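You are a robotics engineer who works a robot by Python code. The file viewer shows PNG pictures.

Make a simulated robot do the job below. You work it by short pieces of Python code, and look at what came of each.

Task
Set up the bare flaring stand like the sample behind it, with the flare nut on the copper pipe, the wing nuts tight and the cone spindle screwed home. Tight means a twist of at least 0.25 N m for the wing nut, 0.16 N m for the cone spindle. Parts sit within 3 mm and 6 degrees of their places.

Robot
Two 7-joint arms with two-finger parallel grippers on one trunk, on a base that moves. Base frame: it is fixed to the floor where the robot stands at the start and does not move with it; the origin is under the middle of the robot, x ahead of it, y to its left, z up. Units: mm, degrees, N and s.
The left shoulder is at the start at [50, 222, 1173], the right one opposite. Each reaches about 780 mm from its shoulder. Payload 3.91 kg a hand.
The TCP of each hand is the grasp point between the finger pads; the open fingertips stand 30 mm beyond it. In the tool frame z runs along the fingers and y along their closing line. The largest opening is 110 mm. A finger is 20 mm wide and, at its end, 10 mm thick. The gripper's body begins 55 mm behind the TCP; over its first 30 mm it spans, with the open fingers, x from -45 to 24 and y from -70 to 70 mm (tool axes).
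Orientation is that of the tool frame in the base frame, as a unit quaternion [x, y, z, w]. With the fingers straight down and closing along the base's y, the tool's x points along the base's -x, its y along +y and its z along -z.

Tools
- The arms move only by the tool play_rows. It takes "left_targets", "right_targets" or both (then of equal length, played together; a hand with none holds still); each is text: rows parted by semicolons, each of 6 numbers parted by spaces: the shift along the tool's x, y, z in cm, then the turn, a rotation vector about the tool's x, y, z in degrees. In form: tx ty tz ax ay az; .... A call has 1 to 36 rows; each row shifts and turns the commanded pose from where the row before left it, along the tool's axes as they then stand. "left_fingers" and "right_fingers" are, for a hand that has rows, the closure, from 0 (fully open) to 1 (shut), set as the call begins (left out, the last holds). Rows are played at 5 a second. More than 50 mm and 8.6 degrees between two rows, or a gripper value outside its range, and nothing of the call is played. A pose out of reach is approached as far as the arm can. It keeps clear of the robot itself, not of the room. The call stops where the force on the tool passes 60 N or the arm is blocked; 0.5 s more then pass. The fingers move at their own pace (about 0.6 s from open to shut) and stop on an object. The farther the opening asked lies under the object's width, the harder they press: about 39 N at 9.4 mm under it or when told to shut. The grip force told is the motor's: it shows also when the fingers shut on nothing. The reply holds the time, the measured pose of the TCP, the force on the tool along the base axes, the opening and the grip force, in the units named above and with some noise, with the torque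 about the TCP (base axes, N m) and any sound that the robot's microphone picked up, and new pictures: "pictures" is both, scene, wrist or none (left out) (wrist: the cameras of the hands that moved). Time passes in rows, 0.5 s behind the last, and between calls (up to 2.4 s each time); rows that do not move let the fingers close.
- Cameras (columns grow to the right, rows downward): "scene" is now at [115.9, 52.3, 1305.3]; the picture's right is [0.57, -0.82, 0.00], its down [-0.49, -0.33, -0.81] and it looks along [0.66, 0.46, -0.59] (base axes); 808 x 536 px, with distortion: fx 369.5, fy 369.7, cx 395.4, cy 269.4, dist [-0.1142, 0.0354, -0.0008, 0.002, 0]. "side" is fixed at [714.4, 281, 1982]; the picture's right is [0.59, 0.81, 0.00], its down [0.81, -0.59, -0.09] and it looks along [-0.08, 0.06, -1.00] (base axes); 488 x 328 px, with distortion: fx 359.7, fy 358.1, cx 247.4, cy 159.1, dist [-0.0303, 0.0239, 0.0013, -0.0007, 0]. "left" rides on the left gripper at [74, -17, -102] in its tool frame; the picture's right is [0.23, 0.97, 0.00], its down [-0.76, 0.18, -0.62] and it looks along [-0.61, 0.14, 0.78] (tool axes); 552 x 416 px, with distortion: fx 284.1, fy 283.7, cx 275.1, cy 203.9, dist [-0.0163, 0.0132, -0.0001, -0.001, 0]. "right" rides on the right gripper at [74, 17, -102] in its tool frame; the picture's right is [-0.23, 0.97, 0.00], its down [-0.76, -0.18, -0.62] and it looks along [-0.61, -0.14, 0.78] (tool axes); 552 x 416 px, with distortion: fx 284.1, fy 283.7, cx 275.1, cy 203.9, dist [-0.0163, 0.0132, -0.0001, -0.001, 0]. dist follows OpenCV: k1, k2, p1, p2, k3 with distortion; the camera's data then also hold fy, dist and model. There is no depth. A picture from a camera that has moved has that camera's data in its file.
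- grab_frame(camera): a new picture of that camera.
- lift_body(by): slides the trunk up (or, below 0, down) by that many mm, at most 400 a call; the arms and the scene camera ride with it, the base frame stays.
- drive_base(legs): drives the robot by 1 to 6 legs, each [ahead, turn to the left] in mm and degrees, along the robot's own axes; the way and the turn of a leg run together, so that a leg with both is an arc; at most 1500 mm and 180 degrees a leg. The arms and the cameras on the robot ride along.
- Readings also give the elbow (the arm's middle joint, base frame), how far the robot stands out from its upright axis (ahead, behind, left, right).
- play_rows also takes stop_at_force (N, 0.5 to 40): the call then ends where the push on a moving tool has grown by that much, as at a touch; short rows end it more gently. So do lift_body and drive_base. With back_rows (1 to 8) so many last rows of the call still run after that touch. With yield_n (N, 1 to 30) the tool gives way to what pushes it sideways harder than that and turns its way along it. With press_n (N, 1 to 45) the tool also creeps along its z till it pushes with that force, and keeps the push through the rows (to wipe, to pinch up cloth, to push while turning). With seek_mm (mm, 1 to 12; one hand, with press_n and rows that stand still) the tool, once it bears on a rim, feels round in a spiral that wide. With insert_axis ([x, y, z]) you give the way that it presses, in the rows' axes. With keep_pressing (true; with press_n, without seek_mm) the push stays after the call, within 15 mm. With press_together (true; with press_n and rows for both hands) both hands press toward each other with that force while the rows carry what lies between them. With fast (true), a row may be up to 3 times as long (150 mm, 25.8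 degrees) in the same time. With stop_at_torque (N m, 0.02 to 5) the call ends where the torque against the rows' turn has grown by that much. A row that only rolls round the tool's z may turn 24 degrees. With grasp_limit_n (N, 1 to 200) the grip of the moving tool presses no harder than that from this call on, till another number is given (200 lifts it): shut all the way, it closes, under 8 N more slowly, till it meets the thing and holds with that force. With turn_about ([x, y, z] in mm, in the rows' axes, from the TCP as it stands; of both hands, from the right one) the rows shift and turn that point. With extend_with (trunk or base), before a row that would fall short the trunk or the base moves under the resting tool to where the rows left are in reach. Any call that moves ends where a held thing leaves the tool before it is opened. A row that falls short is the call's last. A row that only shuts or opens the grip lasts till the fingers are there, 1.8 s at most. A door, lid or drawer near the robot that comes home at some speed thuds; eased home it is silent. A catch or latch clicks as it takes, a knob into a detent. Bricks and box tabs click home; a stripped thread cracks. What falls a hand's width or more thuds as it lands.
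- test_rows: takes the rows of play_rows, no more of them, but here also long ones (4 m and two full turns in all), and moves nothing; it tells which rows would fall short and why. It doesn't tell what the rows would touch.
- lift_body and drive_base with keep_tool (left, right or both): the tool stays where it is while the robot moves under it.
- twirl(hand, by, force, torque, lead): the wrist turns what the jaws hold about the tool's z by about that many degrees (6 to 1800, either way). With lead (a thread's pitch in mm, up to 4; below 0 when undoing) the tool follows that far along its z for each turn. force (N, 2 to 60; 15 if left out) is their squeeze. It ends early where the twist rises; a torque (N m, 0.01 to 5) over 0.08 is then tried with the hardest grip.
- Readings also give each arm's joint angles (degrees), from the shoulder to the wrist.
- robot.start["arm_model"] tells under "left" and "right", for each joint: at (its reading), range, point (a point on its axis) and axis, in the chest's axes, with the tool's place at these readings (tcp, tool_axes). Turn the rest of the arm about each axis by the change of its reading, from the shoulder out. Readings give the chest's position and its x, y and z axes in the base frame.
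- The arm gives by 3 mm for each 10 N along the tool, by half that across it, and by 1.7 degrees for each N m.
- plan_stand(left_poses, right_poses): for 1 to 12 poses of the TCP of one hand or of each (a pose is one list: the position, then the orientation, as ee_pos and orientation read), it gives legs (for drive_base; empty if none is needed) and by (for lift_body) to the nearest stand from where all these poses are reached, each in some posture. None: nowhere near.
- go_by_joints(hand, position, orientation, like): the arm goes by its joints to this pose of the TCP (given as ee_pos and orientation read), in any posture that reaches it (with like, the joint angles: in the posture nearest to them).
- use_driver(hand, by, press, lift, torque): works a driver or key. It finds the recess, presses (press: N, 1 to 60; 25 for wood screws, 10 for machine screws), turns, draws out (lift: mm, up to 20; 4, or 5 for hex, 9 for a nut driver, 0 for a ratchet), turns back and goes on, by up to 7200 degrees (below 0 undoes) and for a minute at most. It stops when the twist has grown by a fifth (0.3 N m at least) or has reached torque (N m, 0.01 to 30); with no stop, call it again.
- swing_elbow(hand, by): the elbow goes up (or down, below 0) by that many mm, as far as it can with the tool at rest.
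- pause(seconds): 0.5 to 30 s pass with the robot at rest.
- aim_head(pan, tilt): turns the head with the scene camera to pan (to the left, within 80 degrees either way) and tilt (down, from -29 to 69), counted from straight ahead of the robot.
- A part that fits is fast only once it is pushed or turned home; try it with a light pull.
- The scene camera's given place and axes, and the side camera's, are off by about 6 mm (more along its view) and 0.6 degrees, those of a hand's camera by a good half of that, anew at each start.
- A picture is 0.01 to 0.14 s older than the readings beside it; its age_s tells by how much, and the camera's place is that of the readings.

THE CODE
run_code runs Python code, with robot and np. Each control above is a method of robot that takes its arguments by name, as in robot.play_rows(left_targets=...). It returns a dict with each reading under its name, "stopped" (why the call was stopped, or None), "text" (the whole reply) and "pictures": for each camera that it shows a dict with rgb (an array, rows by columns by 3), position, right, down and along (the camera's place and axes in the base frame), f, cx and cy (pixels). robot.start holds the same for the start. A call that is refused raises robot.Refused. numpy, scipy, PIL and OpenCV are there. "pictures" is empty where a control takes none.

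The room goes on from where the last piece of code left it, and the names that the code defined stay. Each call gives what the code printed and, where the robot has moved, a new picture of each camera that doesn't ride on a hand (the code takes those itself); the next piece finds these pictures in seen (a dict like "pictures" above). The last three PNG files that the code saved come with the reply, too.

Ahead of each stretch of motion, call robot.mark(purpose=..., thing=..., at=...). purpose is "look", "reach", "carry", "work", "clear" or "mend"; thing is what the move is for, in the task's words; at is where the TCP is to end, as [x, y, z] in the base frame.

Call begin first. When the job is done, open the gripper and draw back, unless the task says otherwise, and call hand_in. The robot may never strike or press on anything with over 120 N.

Request:
begin()

```text
The code runs in /workdir/runs/start0.
clock: 0.0
left_ee_pos: [352.3, 369.2, 1135.7]
left_orientation: [0.0, 1.0, 0.0, 0.0]
left_wrist_force: [0.2, 0.5, 0.1]
left_ft_torque: [-0.01, 0.01, 0.0]
left_grip_width: 110.0
left_grip_force: 0.2
left_joint angles: [-6.9, 117.6, 19.2, 110.3, 119.4, -90.3, 26.8]
left_elbow: [87.5, 486.1, 1314.1]
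right_ee_pos: [341.9, 13.2, 1166.8]
right_orientation: [0.0, 1.0, 0.001, 0.0]
right_wrist_force: [0.0, -0.2, 0.4]
right_ft_torque: [0.02, -0.02, -0.01]
right_grip_width: 109.9
right_grip_force: 0.1
right_joint angles: [106.7, 10.9, -72.7, 97.3, -70.2, 107.3, -88.1]
right_elbow: [331.0, -258.4, 1264.1]
trunk travel left (down, up): [-415.0, 67.0]
robot x, y, heading: [-0.2, -3.8, 0.1]
stands out: [400.0, 293.0, 555.0, 317.0]
chest position: [-0.3, 0.2, 1173.3]
chest axes: [[1.0, 0.0, 0.0], [0.0, 1.0, 0.0], [0.0, 0.0, 1.0]]
head pan, tilt: [34.6, 36.1]
at 0 s; pictures: scene, side
```

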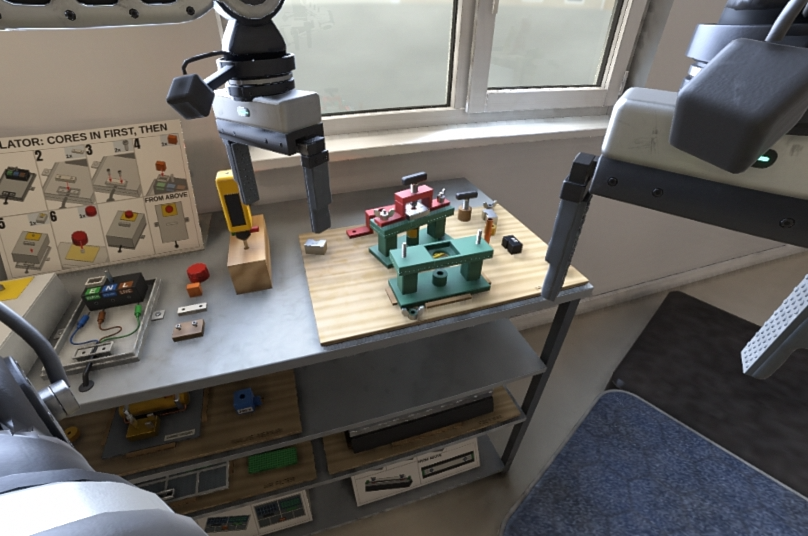

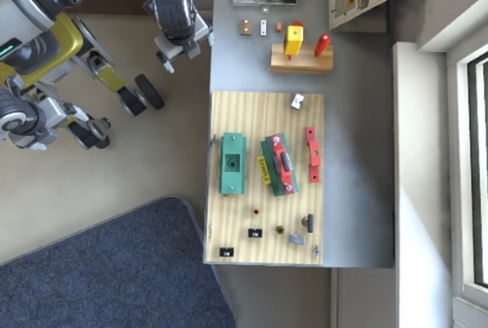

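```python
from PIL import Image
import cv2, json
print(robot.start.keys())
print(robot.start['text'])
print(robot.start['arm_model'])
P={}
for c in ['scene','side','left','right']:
    r=robot.grab_frame(camera=c)
    P[c]=r['pictures'][c]
    print(c,{k:v for k,v in P[c].items() if k!='rgb'})
def crop(p,box,s,name):
    im=Image.fromarray(p['rgb'] if isinstance(p,dict) else p).crop(box)
    im=im.resize((int(im.width*s),int(im.height*s)),Image.BICUBIC); im.save(name)
crop(P['scene'],(290,150,600,360),4,'a.png')
crop(P['side'],(190,80,350,280),6,'b.png')
Image.fromarray(np.hstack([P['left']['rgb'],P['right']['rgb']])).save('c.png')
```

```text
dict_keys(['stopped', 'text', 'clock', 'left_ee_pos', 'left_orientation', 'left_wrist_force', 'left_ft_torque', 'left_grip_width', 'left_grip_force', 'left_joint angles', 'left_elbow', 'right_ee_pos', 'right_orientation', 'right_wrist_force', 'right_ft_torque', 'right_grip_width', 'right_grip_force', 'right_joint angles', 'right_elbow', 'trunk travel left (down, up)', 'robot x, y, heading', 'stands out', 'chest position', 'chest axes', 'head pan, tilt', 'pictures', 'arm_model'])
clock: 0.0
left_ee_pos: [352.3, 369.2, 1135.7]
left_orientation: [0.0, 1.0, 0.0, 0.0]
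left_wrist_force: [0.2, 0.5, 0.1]
left_ft_torque: [-0.01, 0.01, 0.0]
left_grip_width: 110.0
left_grip_force: 0.2
left_joint angles: [-6.9, 117.6, 19.2, 110.3, 119.4, -90.3, 26.8]
left_elbow: [87.5, 486.1, 1314.1]
right_ee_pos: [341.9, 13.2, 1166.8]
right_orientation: [0.0, 1.0, 0.001, 0.0]
right_wrist_force: [0.0, -0.2, 0.4]
right_ft_torque: [0.02, -0.02, -0.01]
right_grip_width: 109.9
right_grip_force: 0.1
right_joint angles: [106.7, 10.9, -72.7, 97.3, -70.2, 107.3, -88.1]
right_elbow: [331.0, -258.4, 1264.1]
trunk travel left (down, up): [-415.0, 67.0]
robot x, y, heading: [-0.2, -3.8, 0.1]
stands out: [400.0, 293.0, 555.0, 317.0]
chest position: [-0.3, 0.2, 1173.3]
chest axes: [[1.0, 0.0, 0.0], [0.0, 1.0, 0.0], [0.0, 0.0, 1.0]]
head pan, tilt: [34.6, 36.1]
{'left': {'at': [-6.93, 117.57, 19.19, 110.35, 119.42, -90.26, 26.79], 'range': [[-66.0, 170.0], [-23.0, 147.0], [-147.0, 147.0], [2.0, 144.0], [-164.0, 164.0], [-115.0, 115.0], [-172.0, 172.0]], 'point': [[50.0, 157.8, 0.0], [50.0, 222.2, 0.0], [55.0, 301.4, 41.0], [86.1, 483.0, 140.2], [176.1, 457.0, 150.5], [350.9, 368.7, 151.4], [351.0, 368.7, 96.4]], 'axis': [[0.0, -1.0, 0.0], [0.9927, 0.0, -0.1207], [-0.0559, -0.8865, -0.4594], [0.2253, 0.4371, -0.8707], [-0.8926, 0.4509, -0.0046], [-0.4509, -0.8926, -0.0006], [-0.0004, -0.0004, 1.0]], 'slides': [False, False, False, False, False, False, False], 'tcp': [351.0, 368.8, -38.6], 'tool_axes': [[-1.0, 0.0003, -0.0004], [0.0003, 1.0, 0.0004], [0.0004, 0.0004, -1.0]]}, 'right': {'at': [106.75, 10.94, -72.72, 97.31, -70.2, 107.32, -88.05], 'range': [[-66.0, 170.0], [-23.0, 147.0], [-147.0, 147.0], [2.0, 144.0], [-164.0, 164.0], [-115.0, 115.0], [-172.0, 172.0]], 'point': [[50.0, -157.8, 0.0], [50.0, -222.2, 0.0], [133.9, -239.2, 25.3], [331.6, -260.0, 90.9], [347.5, -173.5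, 124.9], [341.1, 13.4, 183.2], [341.1, 13.4, 128.2]], 'axis': [[0.0, -1.0, 0.0], [0.2881, 0.0, -0.9576], [0.9402, -0.1899, 0.2829], [-0.3291, -0.2916, 0.8981], [-0.0322, 0.954, 0.298], [-0.9994, -0.0337, -0.0001], [0.0001, 0.0002, -1.0]], 'slides': [False, False, False, False, False, False, False], 'tcp': [341.2, 13.4, -6.8], 'tool_axes': [[-1.0, 0.0002, -0.0001], [0.0002, 1.0, 0.0002], [0.0001, 0.0002, -1.0]]}}
scene {'position': array([ 115.9,   52.3, 1305.3]), 'right': array([ 0.5676, -0.8233,  0.    ]), 'down': array([-0.4856, -0.3348, -0.8076]), 'along': array([ 0.6649,  0.4584, -0.5898]), 'f': 369.5, 'cx': 395.4, 'cy': 269.4, 'fy': 369.7, 'dist': array([-0.1142,  0.0354, -0.0008,  0.002 ,  0.    ]), 'model': 'radial', 'age_s': 0.052}
side {'position': array([ 714.4,  281. , 1982. ]), 'right': array([0.5877, 0.809 , 0.    ]), 'down': array([ 0.8054, -0.5851, -0.0946]), 'along': array([-0.0765,  0.0556, -0.9955]), 'f': 359.7, 'cx': 247.4, 'cy': 159.1, 'fy': 358.1, 'dist': array([-0.0303,  0.0239,  0.0013, -0.0007,  0.    ]), 'model': 'radial', 'age_s': 0.027}
left {'position': array([ 276.5,  352.1, 1236.5]), 'right': array([-2.268e-01,  9.739e-01,  6.000e-04]), 'down': array([0.7614, 0.1769, 0.6237]), 'along': array([ 0.6074,  0.142 , -0.7817]), 'f': 284.1, 'cx': 275.1, 'cy': 203.9, 'fy': 283.7, 'dist': array([-0.0163,  0.0132, -0.0001, -0.001 ,  0.    ]), 'model': 'radial', 'age_s': 0.05}
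right {'position': array([ 267.2,   31.4, 1268.4]), 'right': array([ 2.267e-01,  9.740e-01, -3.000e-04]), 'down': array([ 0.7618, -0.1771,  0.623 ]), 'along': array([ 0.6067, -0.1414, -0.7821]), 'f': 284.1, 'cx': 275.1, 'cy': 203.9, 'fy': 283.7, 'dist': array([-0.0163,  0.0132, -0.0001, -0.001 ,  0.    ]), 'model': 'radial', 'age_s': 0.023}
at 0 s; pictures: a.png, b.png, c.png
```

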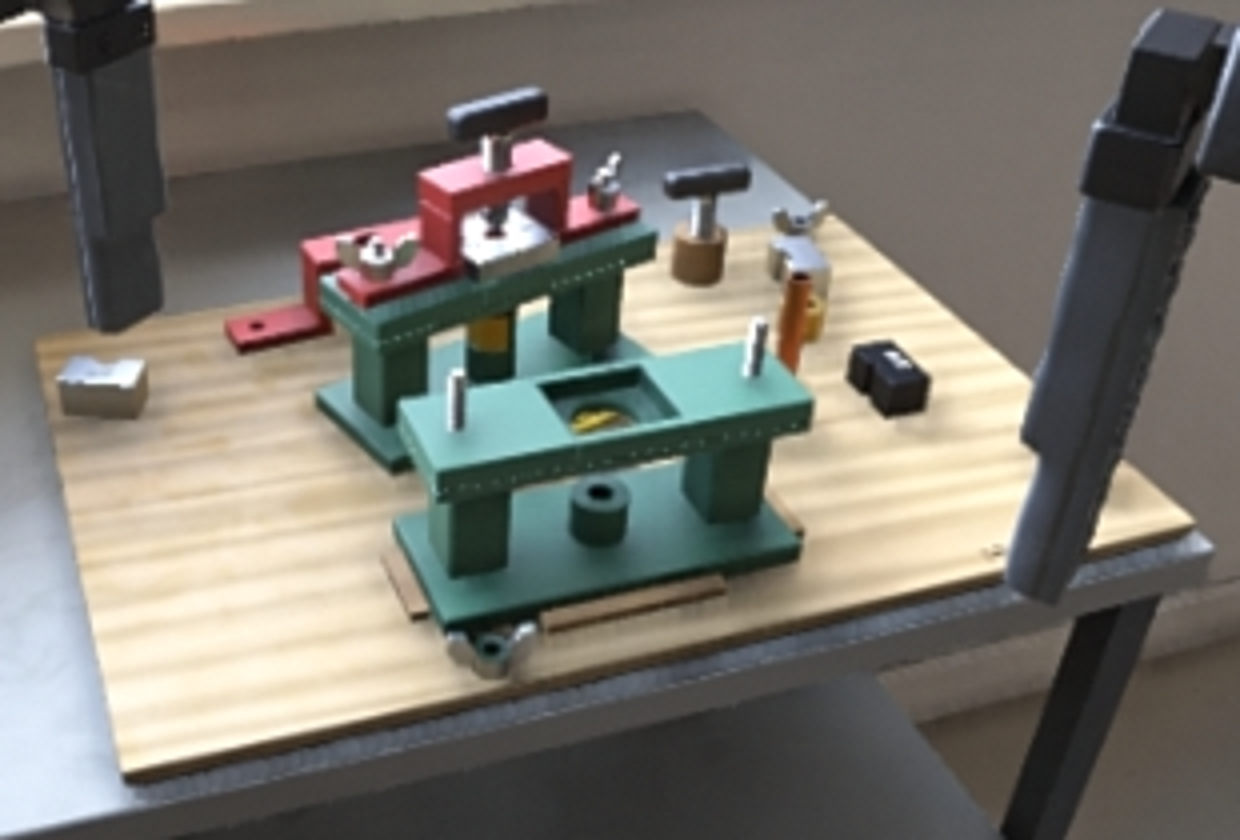

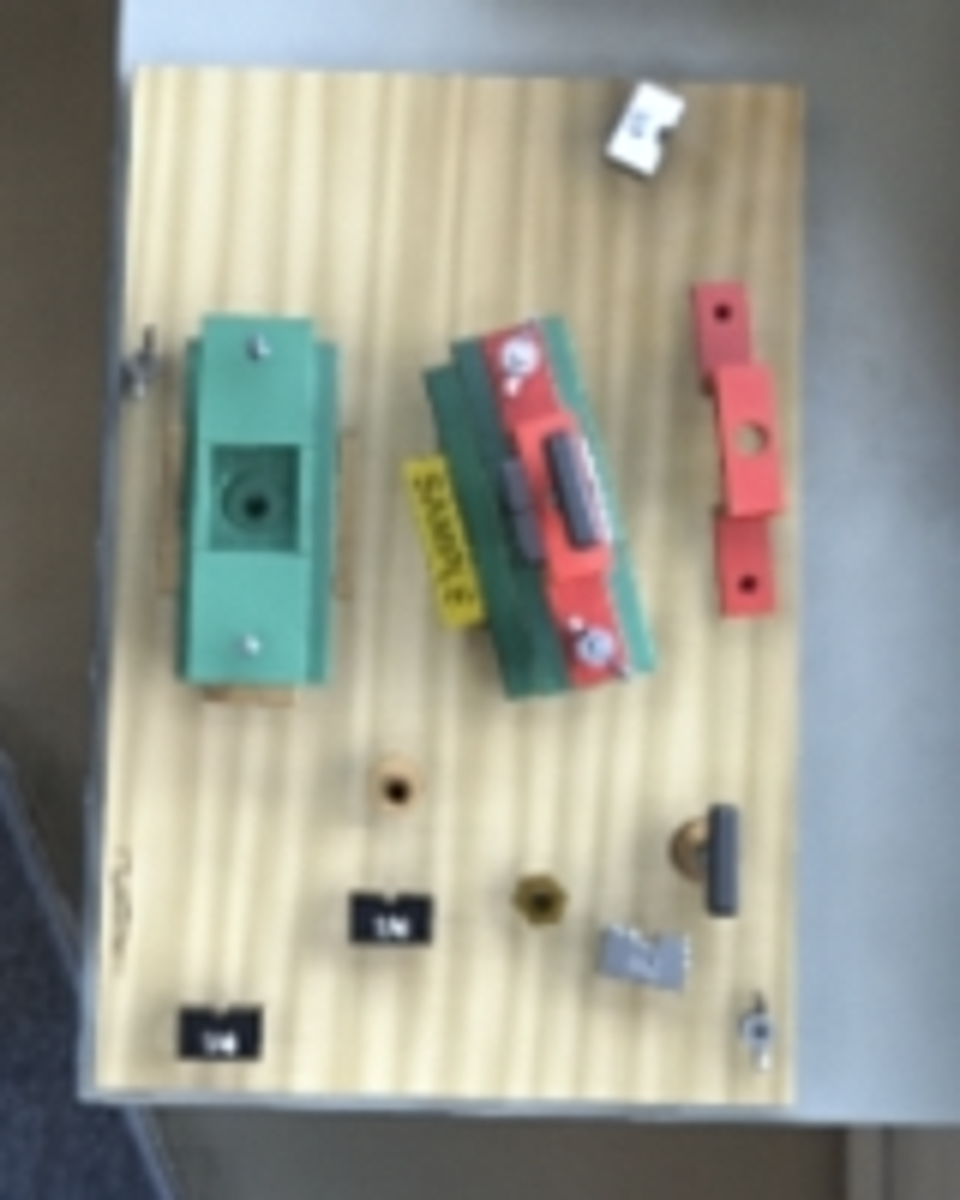

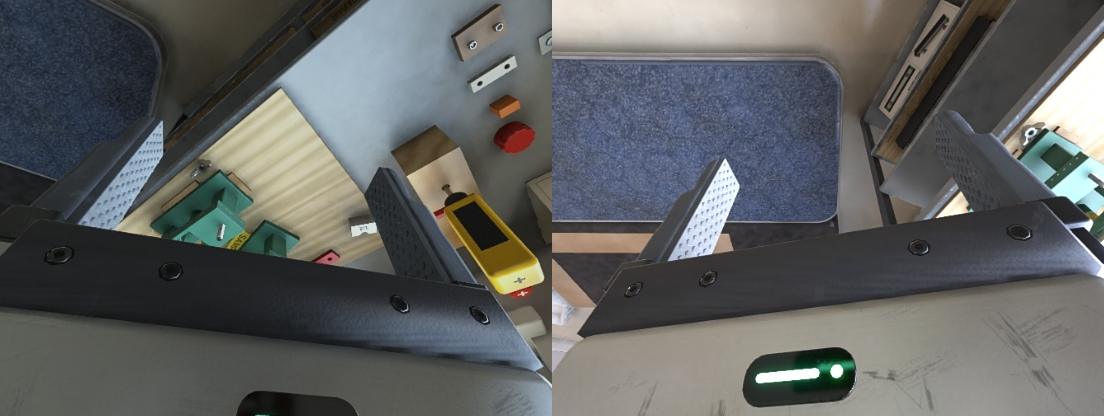

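```python
from scipy.spatial.transform import Rotation as Rot
def grab(c,n=1):
    ps=[robot.grab_frame(camera=c)['pictures'][c] for i in range(n)]
    p=dict(ps[-1]); p['rgb']=np.clip(np.mean([q['rgb'].astype(float) for q in ps],0)+.5,0,255).astype(np.uint8)
    for k in ['position','right','down','along']:
        p[k]=np.mean([q[k] for q in ps],0)
    return p
def K(p): return np.array([[p['f'],0,p['cx']],[0,p['fy'],p['cy']],[0,0,1.]])
def RC(p):
    M=np.array([p['right'],p['down'],p['along']]).T
    u,s,v=np.linalg.svd(M); return u@v
def ray(p,uv):
    x=cv2.undistortPointsIter(np.array([[uv]],float),K(p),np.array(p['dist']),None,None,(3,50,1e-9))[0,0]
    d=RC(p)@np.array([x[0],x[1],1]); return np.array(p['position'],float),d/np.linalg.norm(d)
def onz(p,uv,z):
    o,d=ray(p,uv); return o+d*(z-o[2])/d[2]
def proj(p,X):
    X=np.atleast_2d(np.array(X,float)); Xc=(X-p['position'])@RC(p)
    return cv2.projectPoints(Xc,np.zeros(3),np.zeros(3),K(p),np.array(p['dist']))[0][:,0]
def tri(*obs):
    A=np.zeros((3,3));b=np.zeros(3);rs=[]
    for p,uv in obs:
        o,d=ray(p,uv);M=np.eye(3)-np.outer(d,d);A+=M;b+=M@o;rs.append((o,M))
    X=np.linalg.solve(A,b); return X,[float(np.linalg.norm(M@(X-o))) for o,M in rs]
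np.set_printoptions(precision=2,suppress=True,linewidth=150)
S0=grab('scene',8);T0=grab('side',8);L0=grab('left',4);R0=grab('right',4)
def zoom(p,box,s,name=None,pts=None,grid=10):
    a=p['rgb'] if isinstance(p,dict) else p
    im=Image.fromarray(a).crop(box); im=im.resize((int(im.width*s),int(im.height*s)),Image.LANCZOS)
    a=np.array(im).copy()
    if grid:
        for u in range((box[0]//grid+1)*grid,box[2],grid):
            x=int((u-box[0]+.5)*s); cv2.line(a,(x,0),(x,8),(255,0,255),1); cv2.putText(a,str(u),(x-12,20),0,.38,(255,0,255),1)
        for v in range((box[1]//grid+1)*grid,box[3],grid):
            y=int((v-box[1]+.5)*s); cv2.line(a,(0,y),(8,y),(255,0,255),1); cv2.putText(a,str(v),(10,y+4),0,.38,(255,0,255),1)
    if pts is not None:
        for u,v in pts:
            cv2.circle(a,(int((u-box[0]+.5)*s),int((v-box[1]+.5)*s)),1,(255,0,255),-1)
    if name: Image.fromarray(a).save(name)
    return a
zoom(S0,(335,165,535,275),7,'a.png');
zoom(S0,(370,220,510,330),8,'b.png');
zoom(T0,(205,190,330,270),11,'c.png');
def us(x,y): return (290+x/4-.5,150+y/4-.5)
def ut(x,y): return (190+x/6-.5,80+y/6-.5)
for n,a,b in [('studL',(457,372),(258,346)),('studR',(757,322),(249,643)),('board NL',(125,775),(135,68)),('board NR',(1193,522),(97,1086)),('board FL',(36,338),(803,86)),('pipe',(799,276),(397,790)),('spindle',(707,174),(723,860)),('sampleT',(497,106),(570,490)),('top NL',(438,474),(203,316)),('top NR',(812,391),(193,682)),('top FL',(399,402),(312,318)),('sock',(601,492),(255,507)),('yokehole',(257,325),(722,312))]:
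    print(n,*tri((S0,us(*a)),(T0,ut(*b))))
```

```text
studL [560.94 340.85 974.1 ] [0.9689354768636349, 0.9689354768637769]
studR [672.81 254.68 973.91] [0.14004663999355793, 0.14004663999352998]
board NL [382.95 382.23 859.94] [0.7793349410255863, 0.7793349410257557]
board NR [805.91  57.64 861.52] [0.5214673167829705, 0.5214673167829897]
board FL [600.43 663.26 863.76] [0.5909106020157683, 0.5909106020157255]
pipe [769.51 270.59 949.61] [0.7514771885429735, 0.7514771885429092]
spindle [889.7  377.56 932.83] [0.8578236320640624, 0.8578236320640629]
sampleT [ 703.03  412.01 1029.08] [1.3124518975357289, 1.3124518975359756]
top NL [528.98 329.19 944.92] [0.5264377519203486, 0.5264377519204088]
top NR [670.93 222.55 949.85] [1.1369243662035986, 1.1369243662034878]
top FL [561.17 371.51 947.54] [0.8203664632416043, 0.8203664632415275]
sock [615.38 295.81 896.76] [0.7692629636120735, 0.7692629636120368]
yokehole [672.9  552.57 873.68] [0.9052997343606606, 0.9052997343608783]
at 0 s; pictures: a.png, b.png, c.png
```

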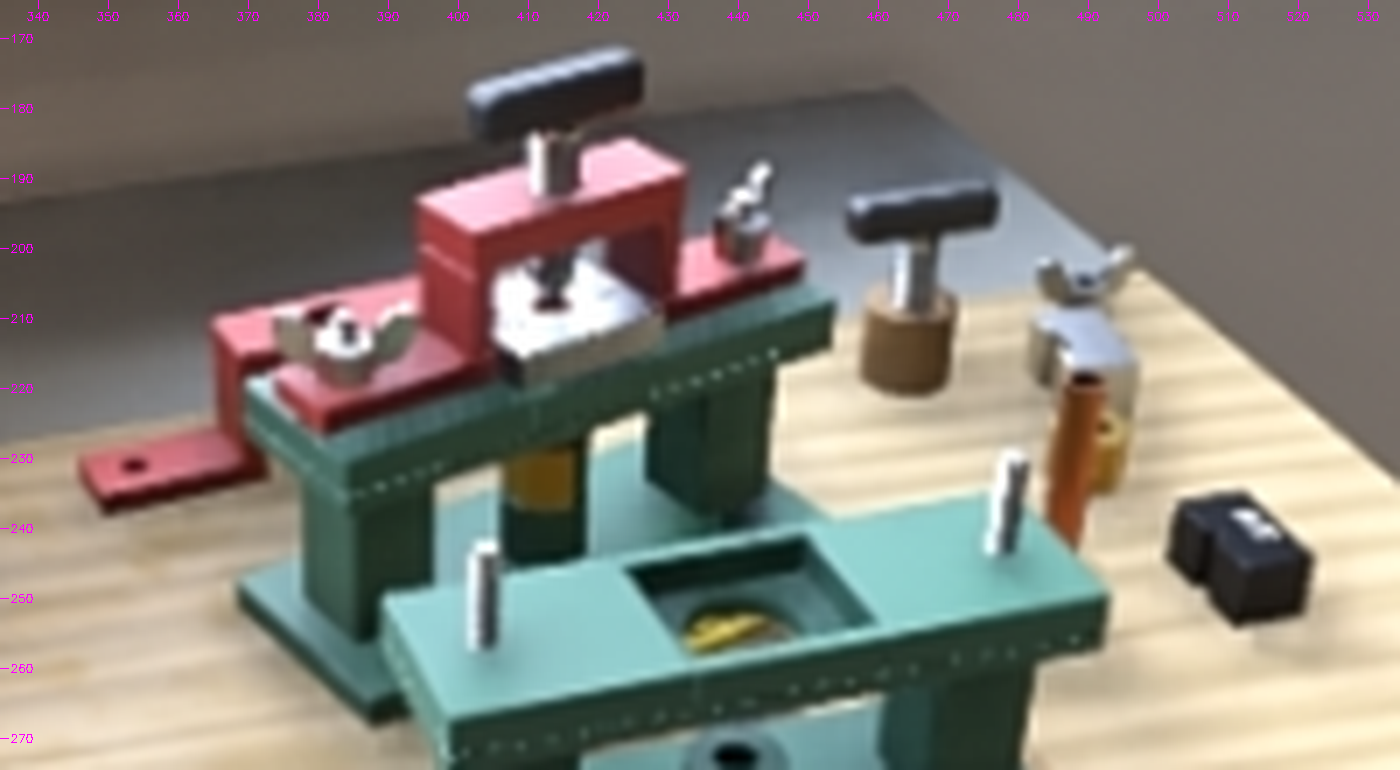

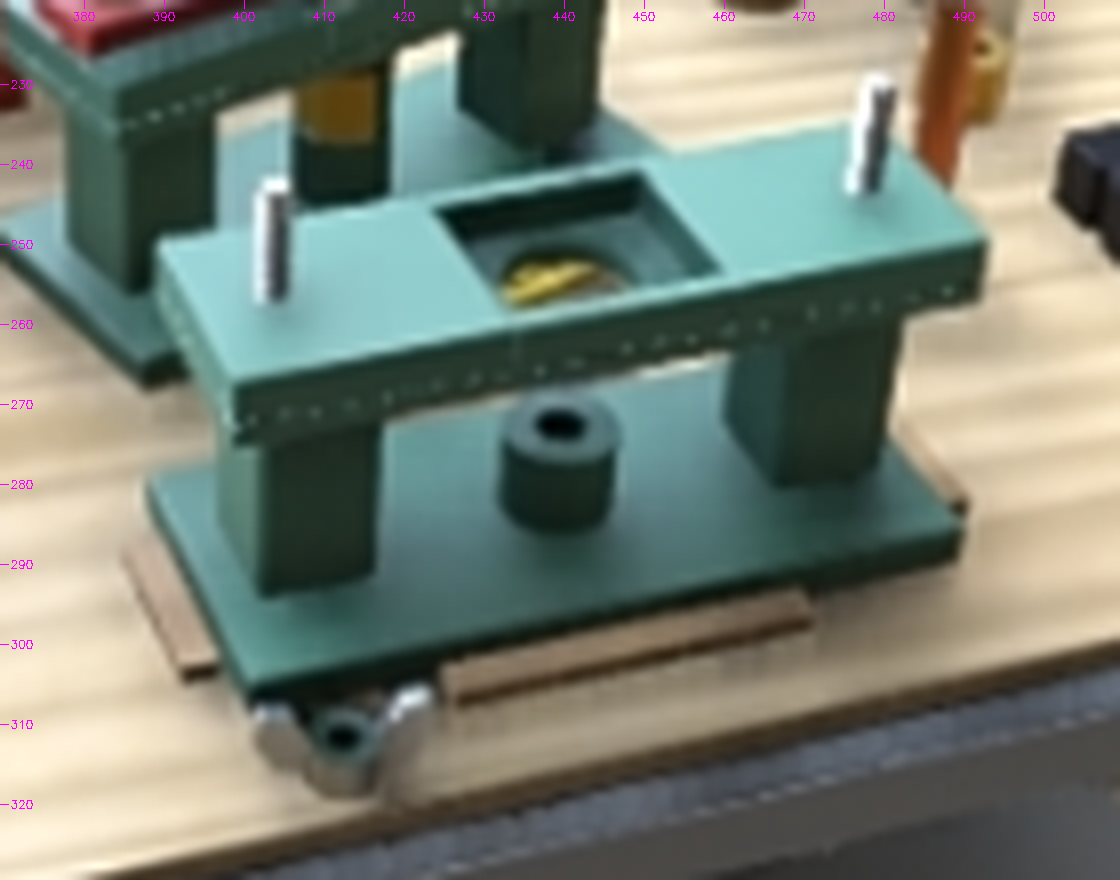

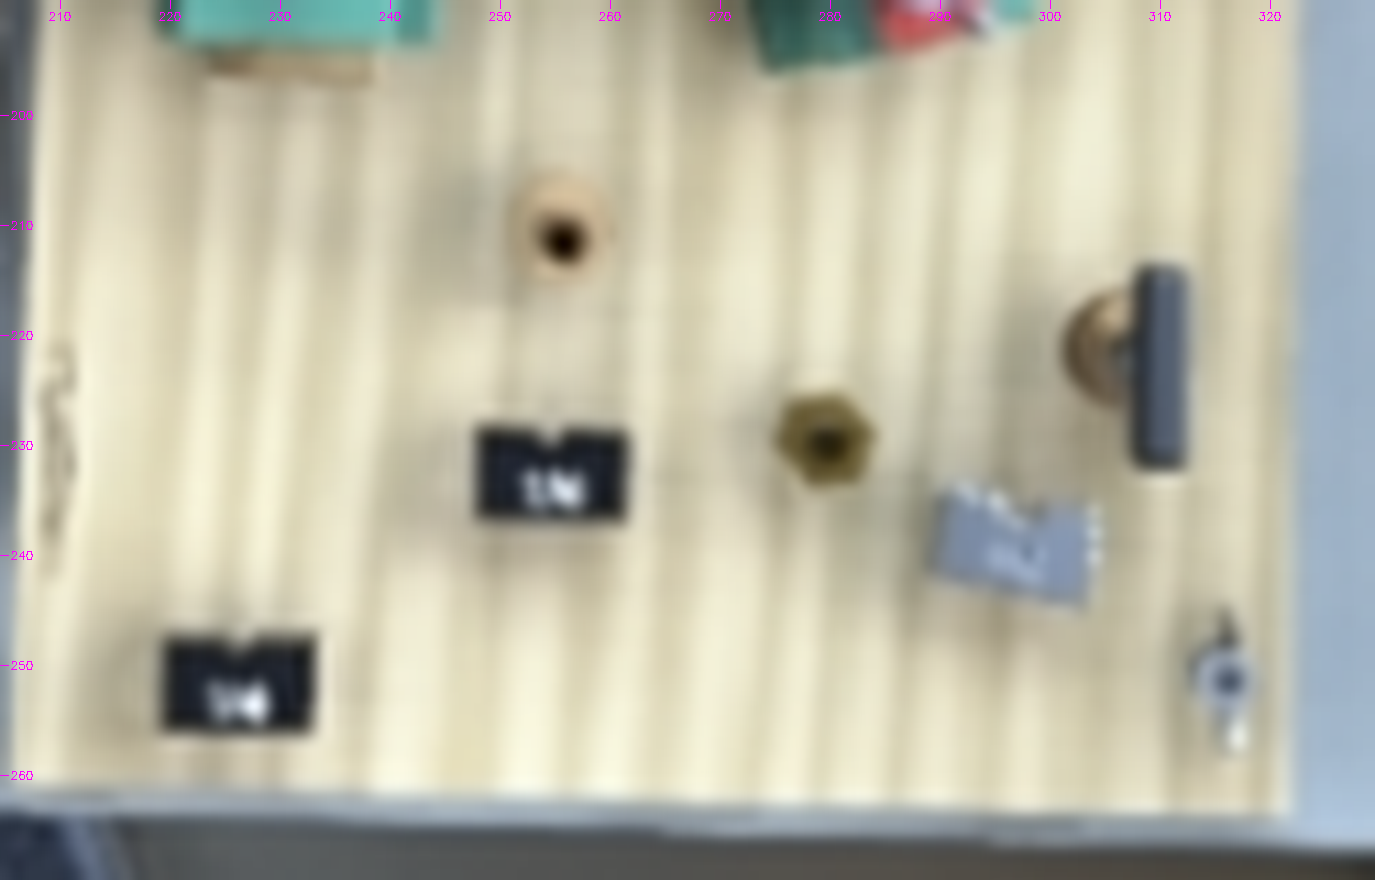

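```python
th=np.radians(52.5); Nn=np.array([np.cos(th),np.sin(th),0]); Uu=np.array([np.sin(th),-np.cos(th),0]); Zz=np.array([0,0,1.])
TB=np.array([Uu,Nn,Zz]).T
def t2b(x): return TB@np.array(x,float)
def b2t(x): return np.array(x,float)@TB
for n,b,z in [('dieL',(645,128),885),('dieR',(645,958),885),('nut',(541,901),885),('wn1',(138,372),872),('wn2',(759,1031),872),('yokeH1',(722,312),870),('yokeH2',(748,583),870),('yokeC',(750,438),910),('blk1',(391,918),885),('blk2',(221,1033),885),('sW1',(518,356),970),('sW2',(594,647),970),('sT',(570,490),1029),('studL',(258,346),974),('studR',(249,643),974),('pipe',(397,790),950),('spindle',(723,860),933)]:
    print(n,b2t(onz(T0,ut(*b),z)))
for uv in [(163,107),(140,75),(140,113),(105,145),(80,148)]:
    print(uv,onz(T0,uv,60))
zoom(T0,(0,0,240,180),5,'a.png',grid=20)
def Rdown(yaw):  # yaw: heading (deg, base frame) of the tool's -x
    return Rot.from_euler('z',yaw,degrees=True)*Rot.from_quat([0,1,0,0])
def pose(t,yaw): return list(t2b(t))+list(Rdown(52.5+yaw).as_quat())
r=robot.plan_stand(left_poses=[pose((100,810,895),0),pose((308,611,980),0),pose((237,545,895),0)],right_poses=[pose((570,875,895),0),pose((308,611,980),0),pose((308,611,1080),0),pose((445,683,960),0)])
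print(r)
```

```text
dieL [104.16 804.93 885.  ]
dieR [530.15 810.5  885.  ]
nut [503.15 757.86 885.  ]
wn1 [237.81 544.94 872.  ]
wn2 [566.85 870.55 872.  ]
yokeH1 [197.69 848.35 870.  ]
yokeH2 [339.45 863.09 870.  ]
yokeC [268.56 856.1  910.  ]
blk1 [513.52 682.83 885.  ]
blk2 [572.59 599.45 885.  ]
sW1 [239.34 734.61 970.  ]
sW2 [376.46 772.74 970.  ]
sT [ 308.14  754.31 1029.  ]
studL [238.41 611.5  974.  ]
studR [378.86 611.56 974.  ]
pipe [446.38 682.7  950.  ]
spindle [476.73 840.69 933.  ]
(163, 107) [ 63.97 184.6   60.  ]
(140, 75) [-160.01  184.65   60.  ]
(140, 113) [17.44 64.07 60.  ]
(105, 145) [  51.59 -189.08   60.  ]
(80, 148) [ -14.92 -308.19   60.  ]
{'stopped': None, 'text': 'legs: None\nby: None', 'legs': None, 'by': None, 'pictures': {}}
at 0 s; pictures: scene, side, a.png
```

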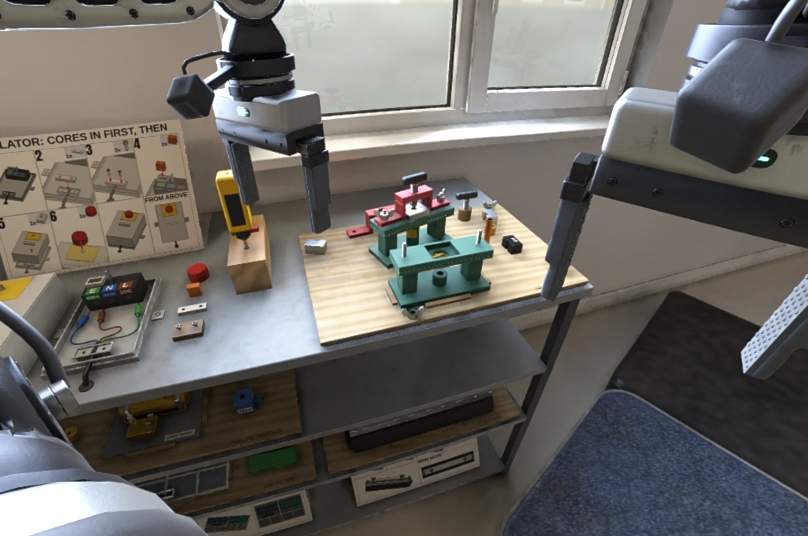

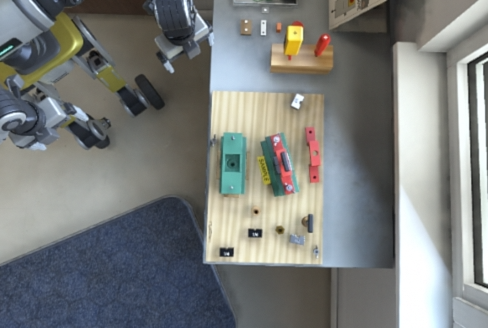

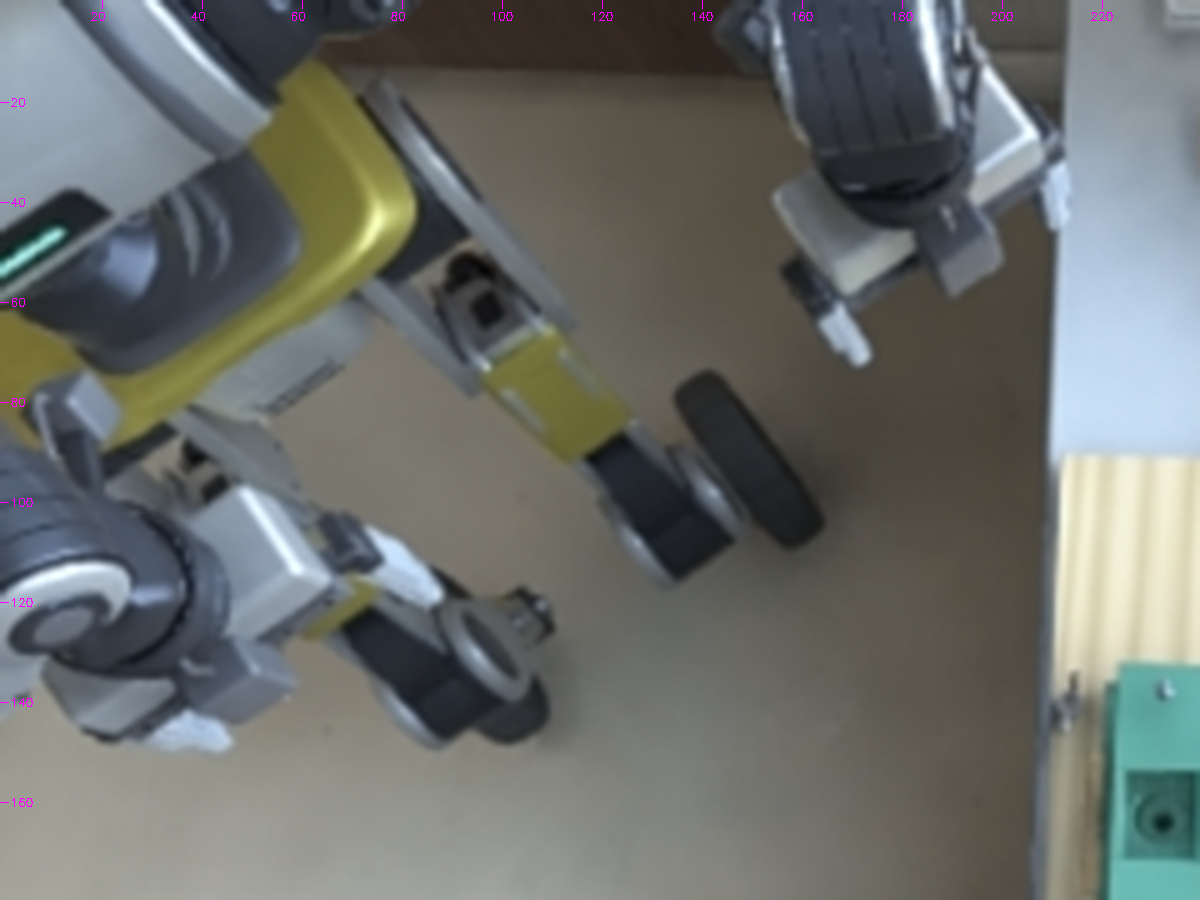

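```python
for z in [300,400,500]:
    print(z,onz(T0,(135,116),z),onz(T0,(148,106),z),onz(T0,(88,149),z))
tests={'Rall':dict(right_poses=[pose((570,875,895),0),pose((308,611,980),0),pose((308,611,1080),0),pose((445,683,960),0)]),
'R1':dict(right_poses=[pose((570,875,895),0)]),
'R2':dict(right_poses=[pose((308,611,980),0),pose((445,683,960),0)]),
'R3':dict(right_poses=[pose((308,611,980),0),pose((445,683,960),0),pose((503,758,900),0),pose((530,810,900),0)]),
'Lall':dict(left_poses=[pose((100,810,895),0),pose((308,611,980),0),pose((237,545,895),0),pose((268,856,920),0)]),
'LR':dict(left_poses=[pose((100,810,895),0),pose((308,611,980),0)],right_poses=[pose((530,810,900),0),pose((308,611,980),0)])}
for k,v in tests.items(): print(k,robot.plan_stand(**v)['text'])
AM=robot.start['arm_model']
def fk(h,q):
    m=AM[h];R=np.eye(3);t=np.zeros(3);pts=[];axs=[]
    for i in range(7):
        p=np.array(m['point'][i]);a=np.array(m['axis'][i]);a=a/np.linalg.norm(a)
        pts.append(R@p+t);axs.append(R@a)
        Ri=Rot.from_rotvec(a*np.radians(q[i]-m['at'][i])).as_matrix()
        t=t+R@(p-Ri@p);R=R@Ri
    return R@np.array(m['tcp'])+t,R@np.array(m['tool_axes']).T,np.array(pts),np.array(axs)
for h in AM:
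    print(h);o=fk(h,np.zeros(7));print(*o,sep='\n')
```

```text
300 [102.45  63.61 300.  ] [ 98.78 141.4  300.  ] [ 102.62 -206.44  300.  ]
400 [138.84  76.54 400.  ] [135.38 149.7  400.  ] [ 138.99 -177.46  400.  ]
500 [175.22  89.46 500.  ] [171.98 158.   500.  ] [ 175.36 -148.48  500.  ]
Rall legs: None
by: None
R1 legs: None
by: None
R2 legs: [[0.0, 45.0], [212.1, 0.0], [0.0, 15.0]]
by: 0.0
R3 legs: [[0.0, 45.0], [212.1, 0.0], [0.0, 45.0]]
by: -100.0
Lall legs: [[0.0, 45.0], [212.1, 0.0], [0.0, -75.0]]
by: 0.0
LR legs: None
by: None
left
[  50.05  222.26 -775.56]
[[-1.  0.  0.]
 [ 0.  1. -0.]
 [-0. -0. -1.]]
[[  50.    157.8     0.  ]
 [  50.    222.2     0.  ]
 [  50.01  222.16  -89.32]
 [  70.02  222.15 -297.62]
 [  50.03  222.21 -389.72]
 [  50.01  222.21 -585.56]
 [  50.09  222.22 -640.56]]
[[ 0. -1.  0.]
 [ 1.  0. -0.]
 [ 0.  0.  1.]
 [ 0. -1. -0.]
 [ 0. -0.  1.]
 [ 0. -1. -0.]
 [-0.  0.  1.]]
right
[  50.12 -222.46 -775.67]
[[-1. -0. -0.]
 [-0.  1. -0.]
 [ 0. -0. -1.]]
[[  50.   -157.8     0.  ]
 [  50.   -222.2     0.  ]
 [  50.05 -222.26  -89.27]
 [  70.03 -222.2  -297.65]
 [  49.99 -222.28 -389.78]
 [  50.04 -222.4  -585.67]
 [  50.05 -222.41 -640.67]]
[[ 0. -1.  0.]
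 [-1.  0.  0.]
 [-0. -0. -1.]
 [ 0. -1.  0.]
 [-0. -0. -1.]
 [ 0. -1.  0.]
 [-0. -0. -1.]]
at 0 s; pictures: scene, side
```

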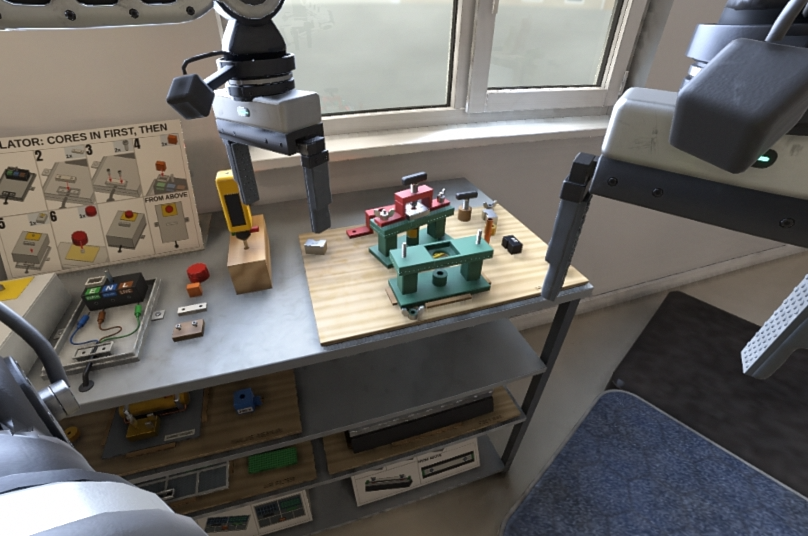

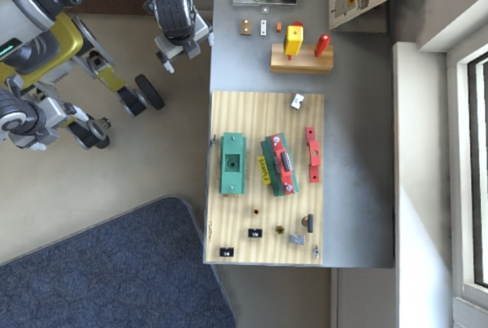

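```python
X,e=tri((S0,(226,176)),(T0,(294,34)));print('driver top',b2t(X),e)
T0=grab('side',16);S0=grab('scene',16)
if X[2]<1085:
    robot.mark(purpose='reach',thing='copper pipe',at=list(t2b((307,640,1167))))
    r=robot.drive_base(legs=[[352,0],[96,52.5]]);print(r['text'])
    r=robot.aim_head(pan=0,tilt=52);print(r['text'])
```

```text
driver top [ -33.19  770.7  1068.24] [3.5793161487912206, 3.5793161487915395]
clock: 6.0
left_ee_pos: [539.5, 369.1, 1135.1]
left_orientation: [0.0, 1.0, 0.0, 0.0]
left_wrist_force: [-0.1, 0.5, 0.0]
left_ft_torque: [0.02, 0.03, -0.02]
left_grip_width: 110.0
left_grip_force: 0.1
left_joint angles: [-6.9, 117.6, 19.2, 110.3, 119.4, -90.3, 26.8]
left_elbow: [274.3, 481.1, 1312.2]
right_ee_pos: [529.0, 13.8, 1165.9]
right_orientation: [0.0, 1.0, 0.001, 0.0]
right_wrist_force: [-0.2, 0.3, 0.2]
right_ft_torque: [0.04, 0.01, -0.03]
right_grip_width: 109.9
right_grip_force: 0.2
right_joint angles: [106.7, 10.9, -72.7, 97.3, -70.2, 107.3, -88.1]
right_elbow: [519.9, -259.0, 1263.3]
trunk travel left (down, up): [-415.0, 67.0]
robot x, y, heading: [188.2, -2.1, 0.1]
stands out: [400.0, 293.0, 555.0, 317.0]
chest position: [188.5, 0.5, 1173.4]
chest axes: [[1.0, 0.0, 0.0], [0.0, 1.0, 0.0], [0.0, 0.0, 1.0]]
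head pan, tilt: [34.6, 36.1]
stops so far: 1
stopped in leg 1: the robot was blocked (the scanner: something stands in the base's way); the commanded pose is now the measured one
clock: 7.4
left_ee_pos: [539.5, 369.1, 1135.1]
left_orientation: [0.0, 1.0, 0.0, 0.0]
left_wrist_force: [1.2, -0.4, -0.1]
left_ft_torque: [0.03, -0.03, -0.02]
left_grip_width: 110.0
left_grip_force: 0.1
left_joint angles: [-6.9, 117.6, 19.2, 110.3, 119.4, -90.3, 26.8]
left_elbow: [274.3, 481.1, 1312.2]
right_ee_pos: [529.0, 13.8, 1165.9]
right_orientation: [0.0, 1.0, 0.001, 0.0]
right_wrist_force: [-0.4, 1.3, 0.4]
right_ft_torque: [0.02, 0.0, 0.01]
right_grip_width: 109.9
right_grip_force: 0.1
right_joint angles: [106.7, 10.9, -72.7, 97.3, -70.2, 107.3, -88.1]
right_elbow: [519.9, -259.0, 1263.3]
trunk travel left (down, up): [-415.0, 67.0]
robot x, y, heading: [188.2, -2.1, 0.1]
stands out: [400.0, 293.0, 555.0, 317.0]
chest position: [188.5, 0.5, 1173.4]
chest axes: [[1.0, 0.0, 0.0], [0.0, 1.0, 0.0], [0.0, 0.0, 1.0]]
head pan, tilt: [0.0, 51.9]
stops so far: 1
at 7 s; pictures: scene, side
```

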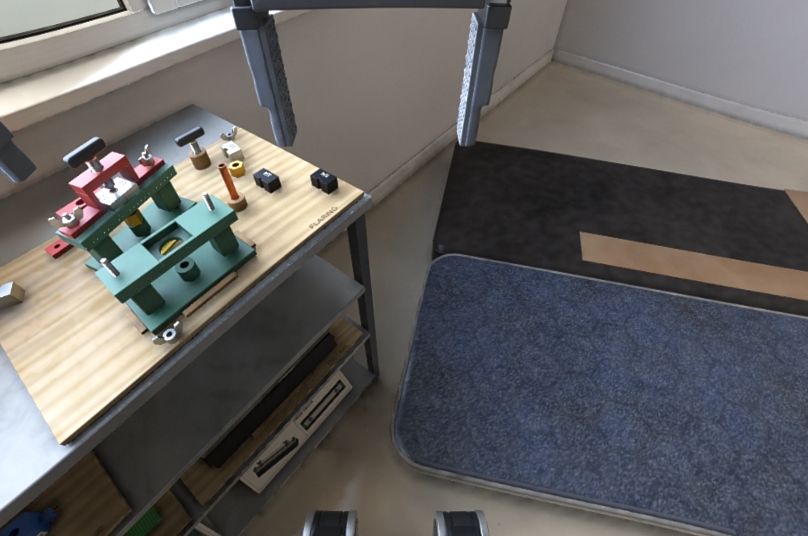

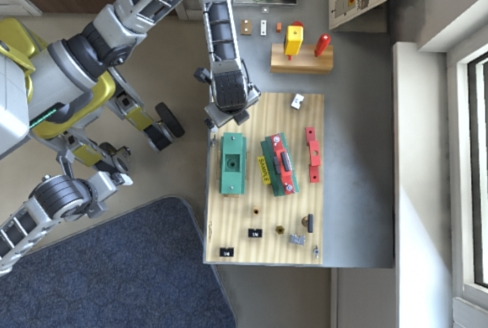

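```python
S1=grab('scene',12);T1=grab('side',8);L1=grab('left',8);R1=grab('right',8);r1=r
zoom(T1,(0,60,260,328),4,'a.png',grid=20)
zoom(S1,(0,100,380,400),3.5,'b.png',grid=20)
Image.fromarray(np.hstack([L1['rgb'],R1['rgb']])).save('c.png')
for z in [0,50,100,200]:
    print(z,[onz(S1,uv,z) for uv in [(395,430),(415,470),(600,517),(430,265)]])
    print('  ',[onz(T1,uv,z) for uv in [(192,208),(165,196),(20,258),(235,320)]])
```

```text
0 [array([629.59,   1.98,   0.  ]), array([504.61, -61.2 ,   0.  ]), array([ 357.7 , -618.13,    0.  ]), array([1335.8 , -153.39,    0.  ])]
   [array([602.23, -11.82,   0.  ]), array([461.5 , -94.09,   0.  ]), array([ 273.94, -925.27,    0.  ]), array([1222.88, -169.7 ,    0.  ])]
50 [array([617.03,   1.9 ,  50.  ]), array([496.93, -58.81,  50.  ]), array([ 355.75, -594.01,   50.  ]), array([1295.69, -147.4 ,   50.  ])]
   [array([605.06,  -4.43,  50.  ]), array([467.88, -84.63,  50.  ]), array([ 285.05, -894.84,   50.  ]), array([1210.05, -158.33,   50.  ])]
100 [array([604.47,   1.82, 100.  ]), array([489.25, -56.43, 100.  ]), array([ 353.8, -569.9,  100. ]), array([1255.58, -141.42,  100.  ])]
   [array([607.89,   2.95, 100.  ]), array([474.26, -75.17, 100.  ]), array([ 296.16, -864.41,  100.  ]), array([1197.23, -146.96,  100.  ])]
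200 [array([579.35,   1.67, 200.  ]), array([473.88, -51.65, 200.  ]), array([ 349.9 , -521.66,  200.  ]), array([1175.35, -129.45,  200.  ])]
   [array([613.55,  17.73, 200.  ]), array([487.02, -56.24, 200.  ]), array([ 318.38, -803.55,  200.  ]), array([1171.57, -124.22,  200.  ])]
at 7 s; pictures: a.png, b.png, c.png
```

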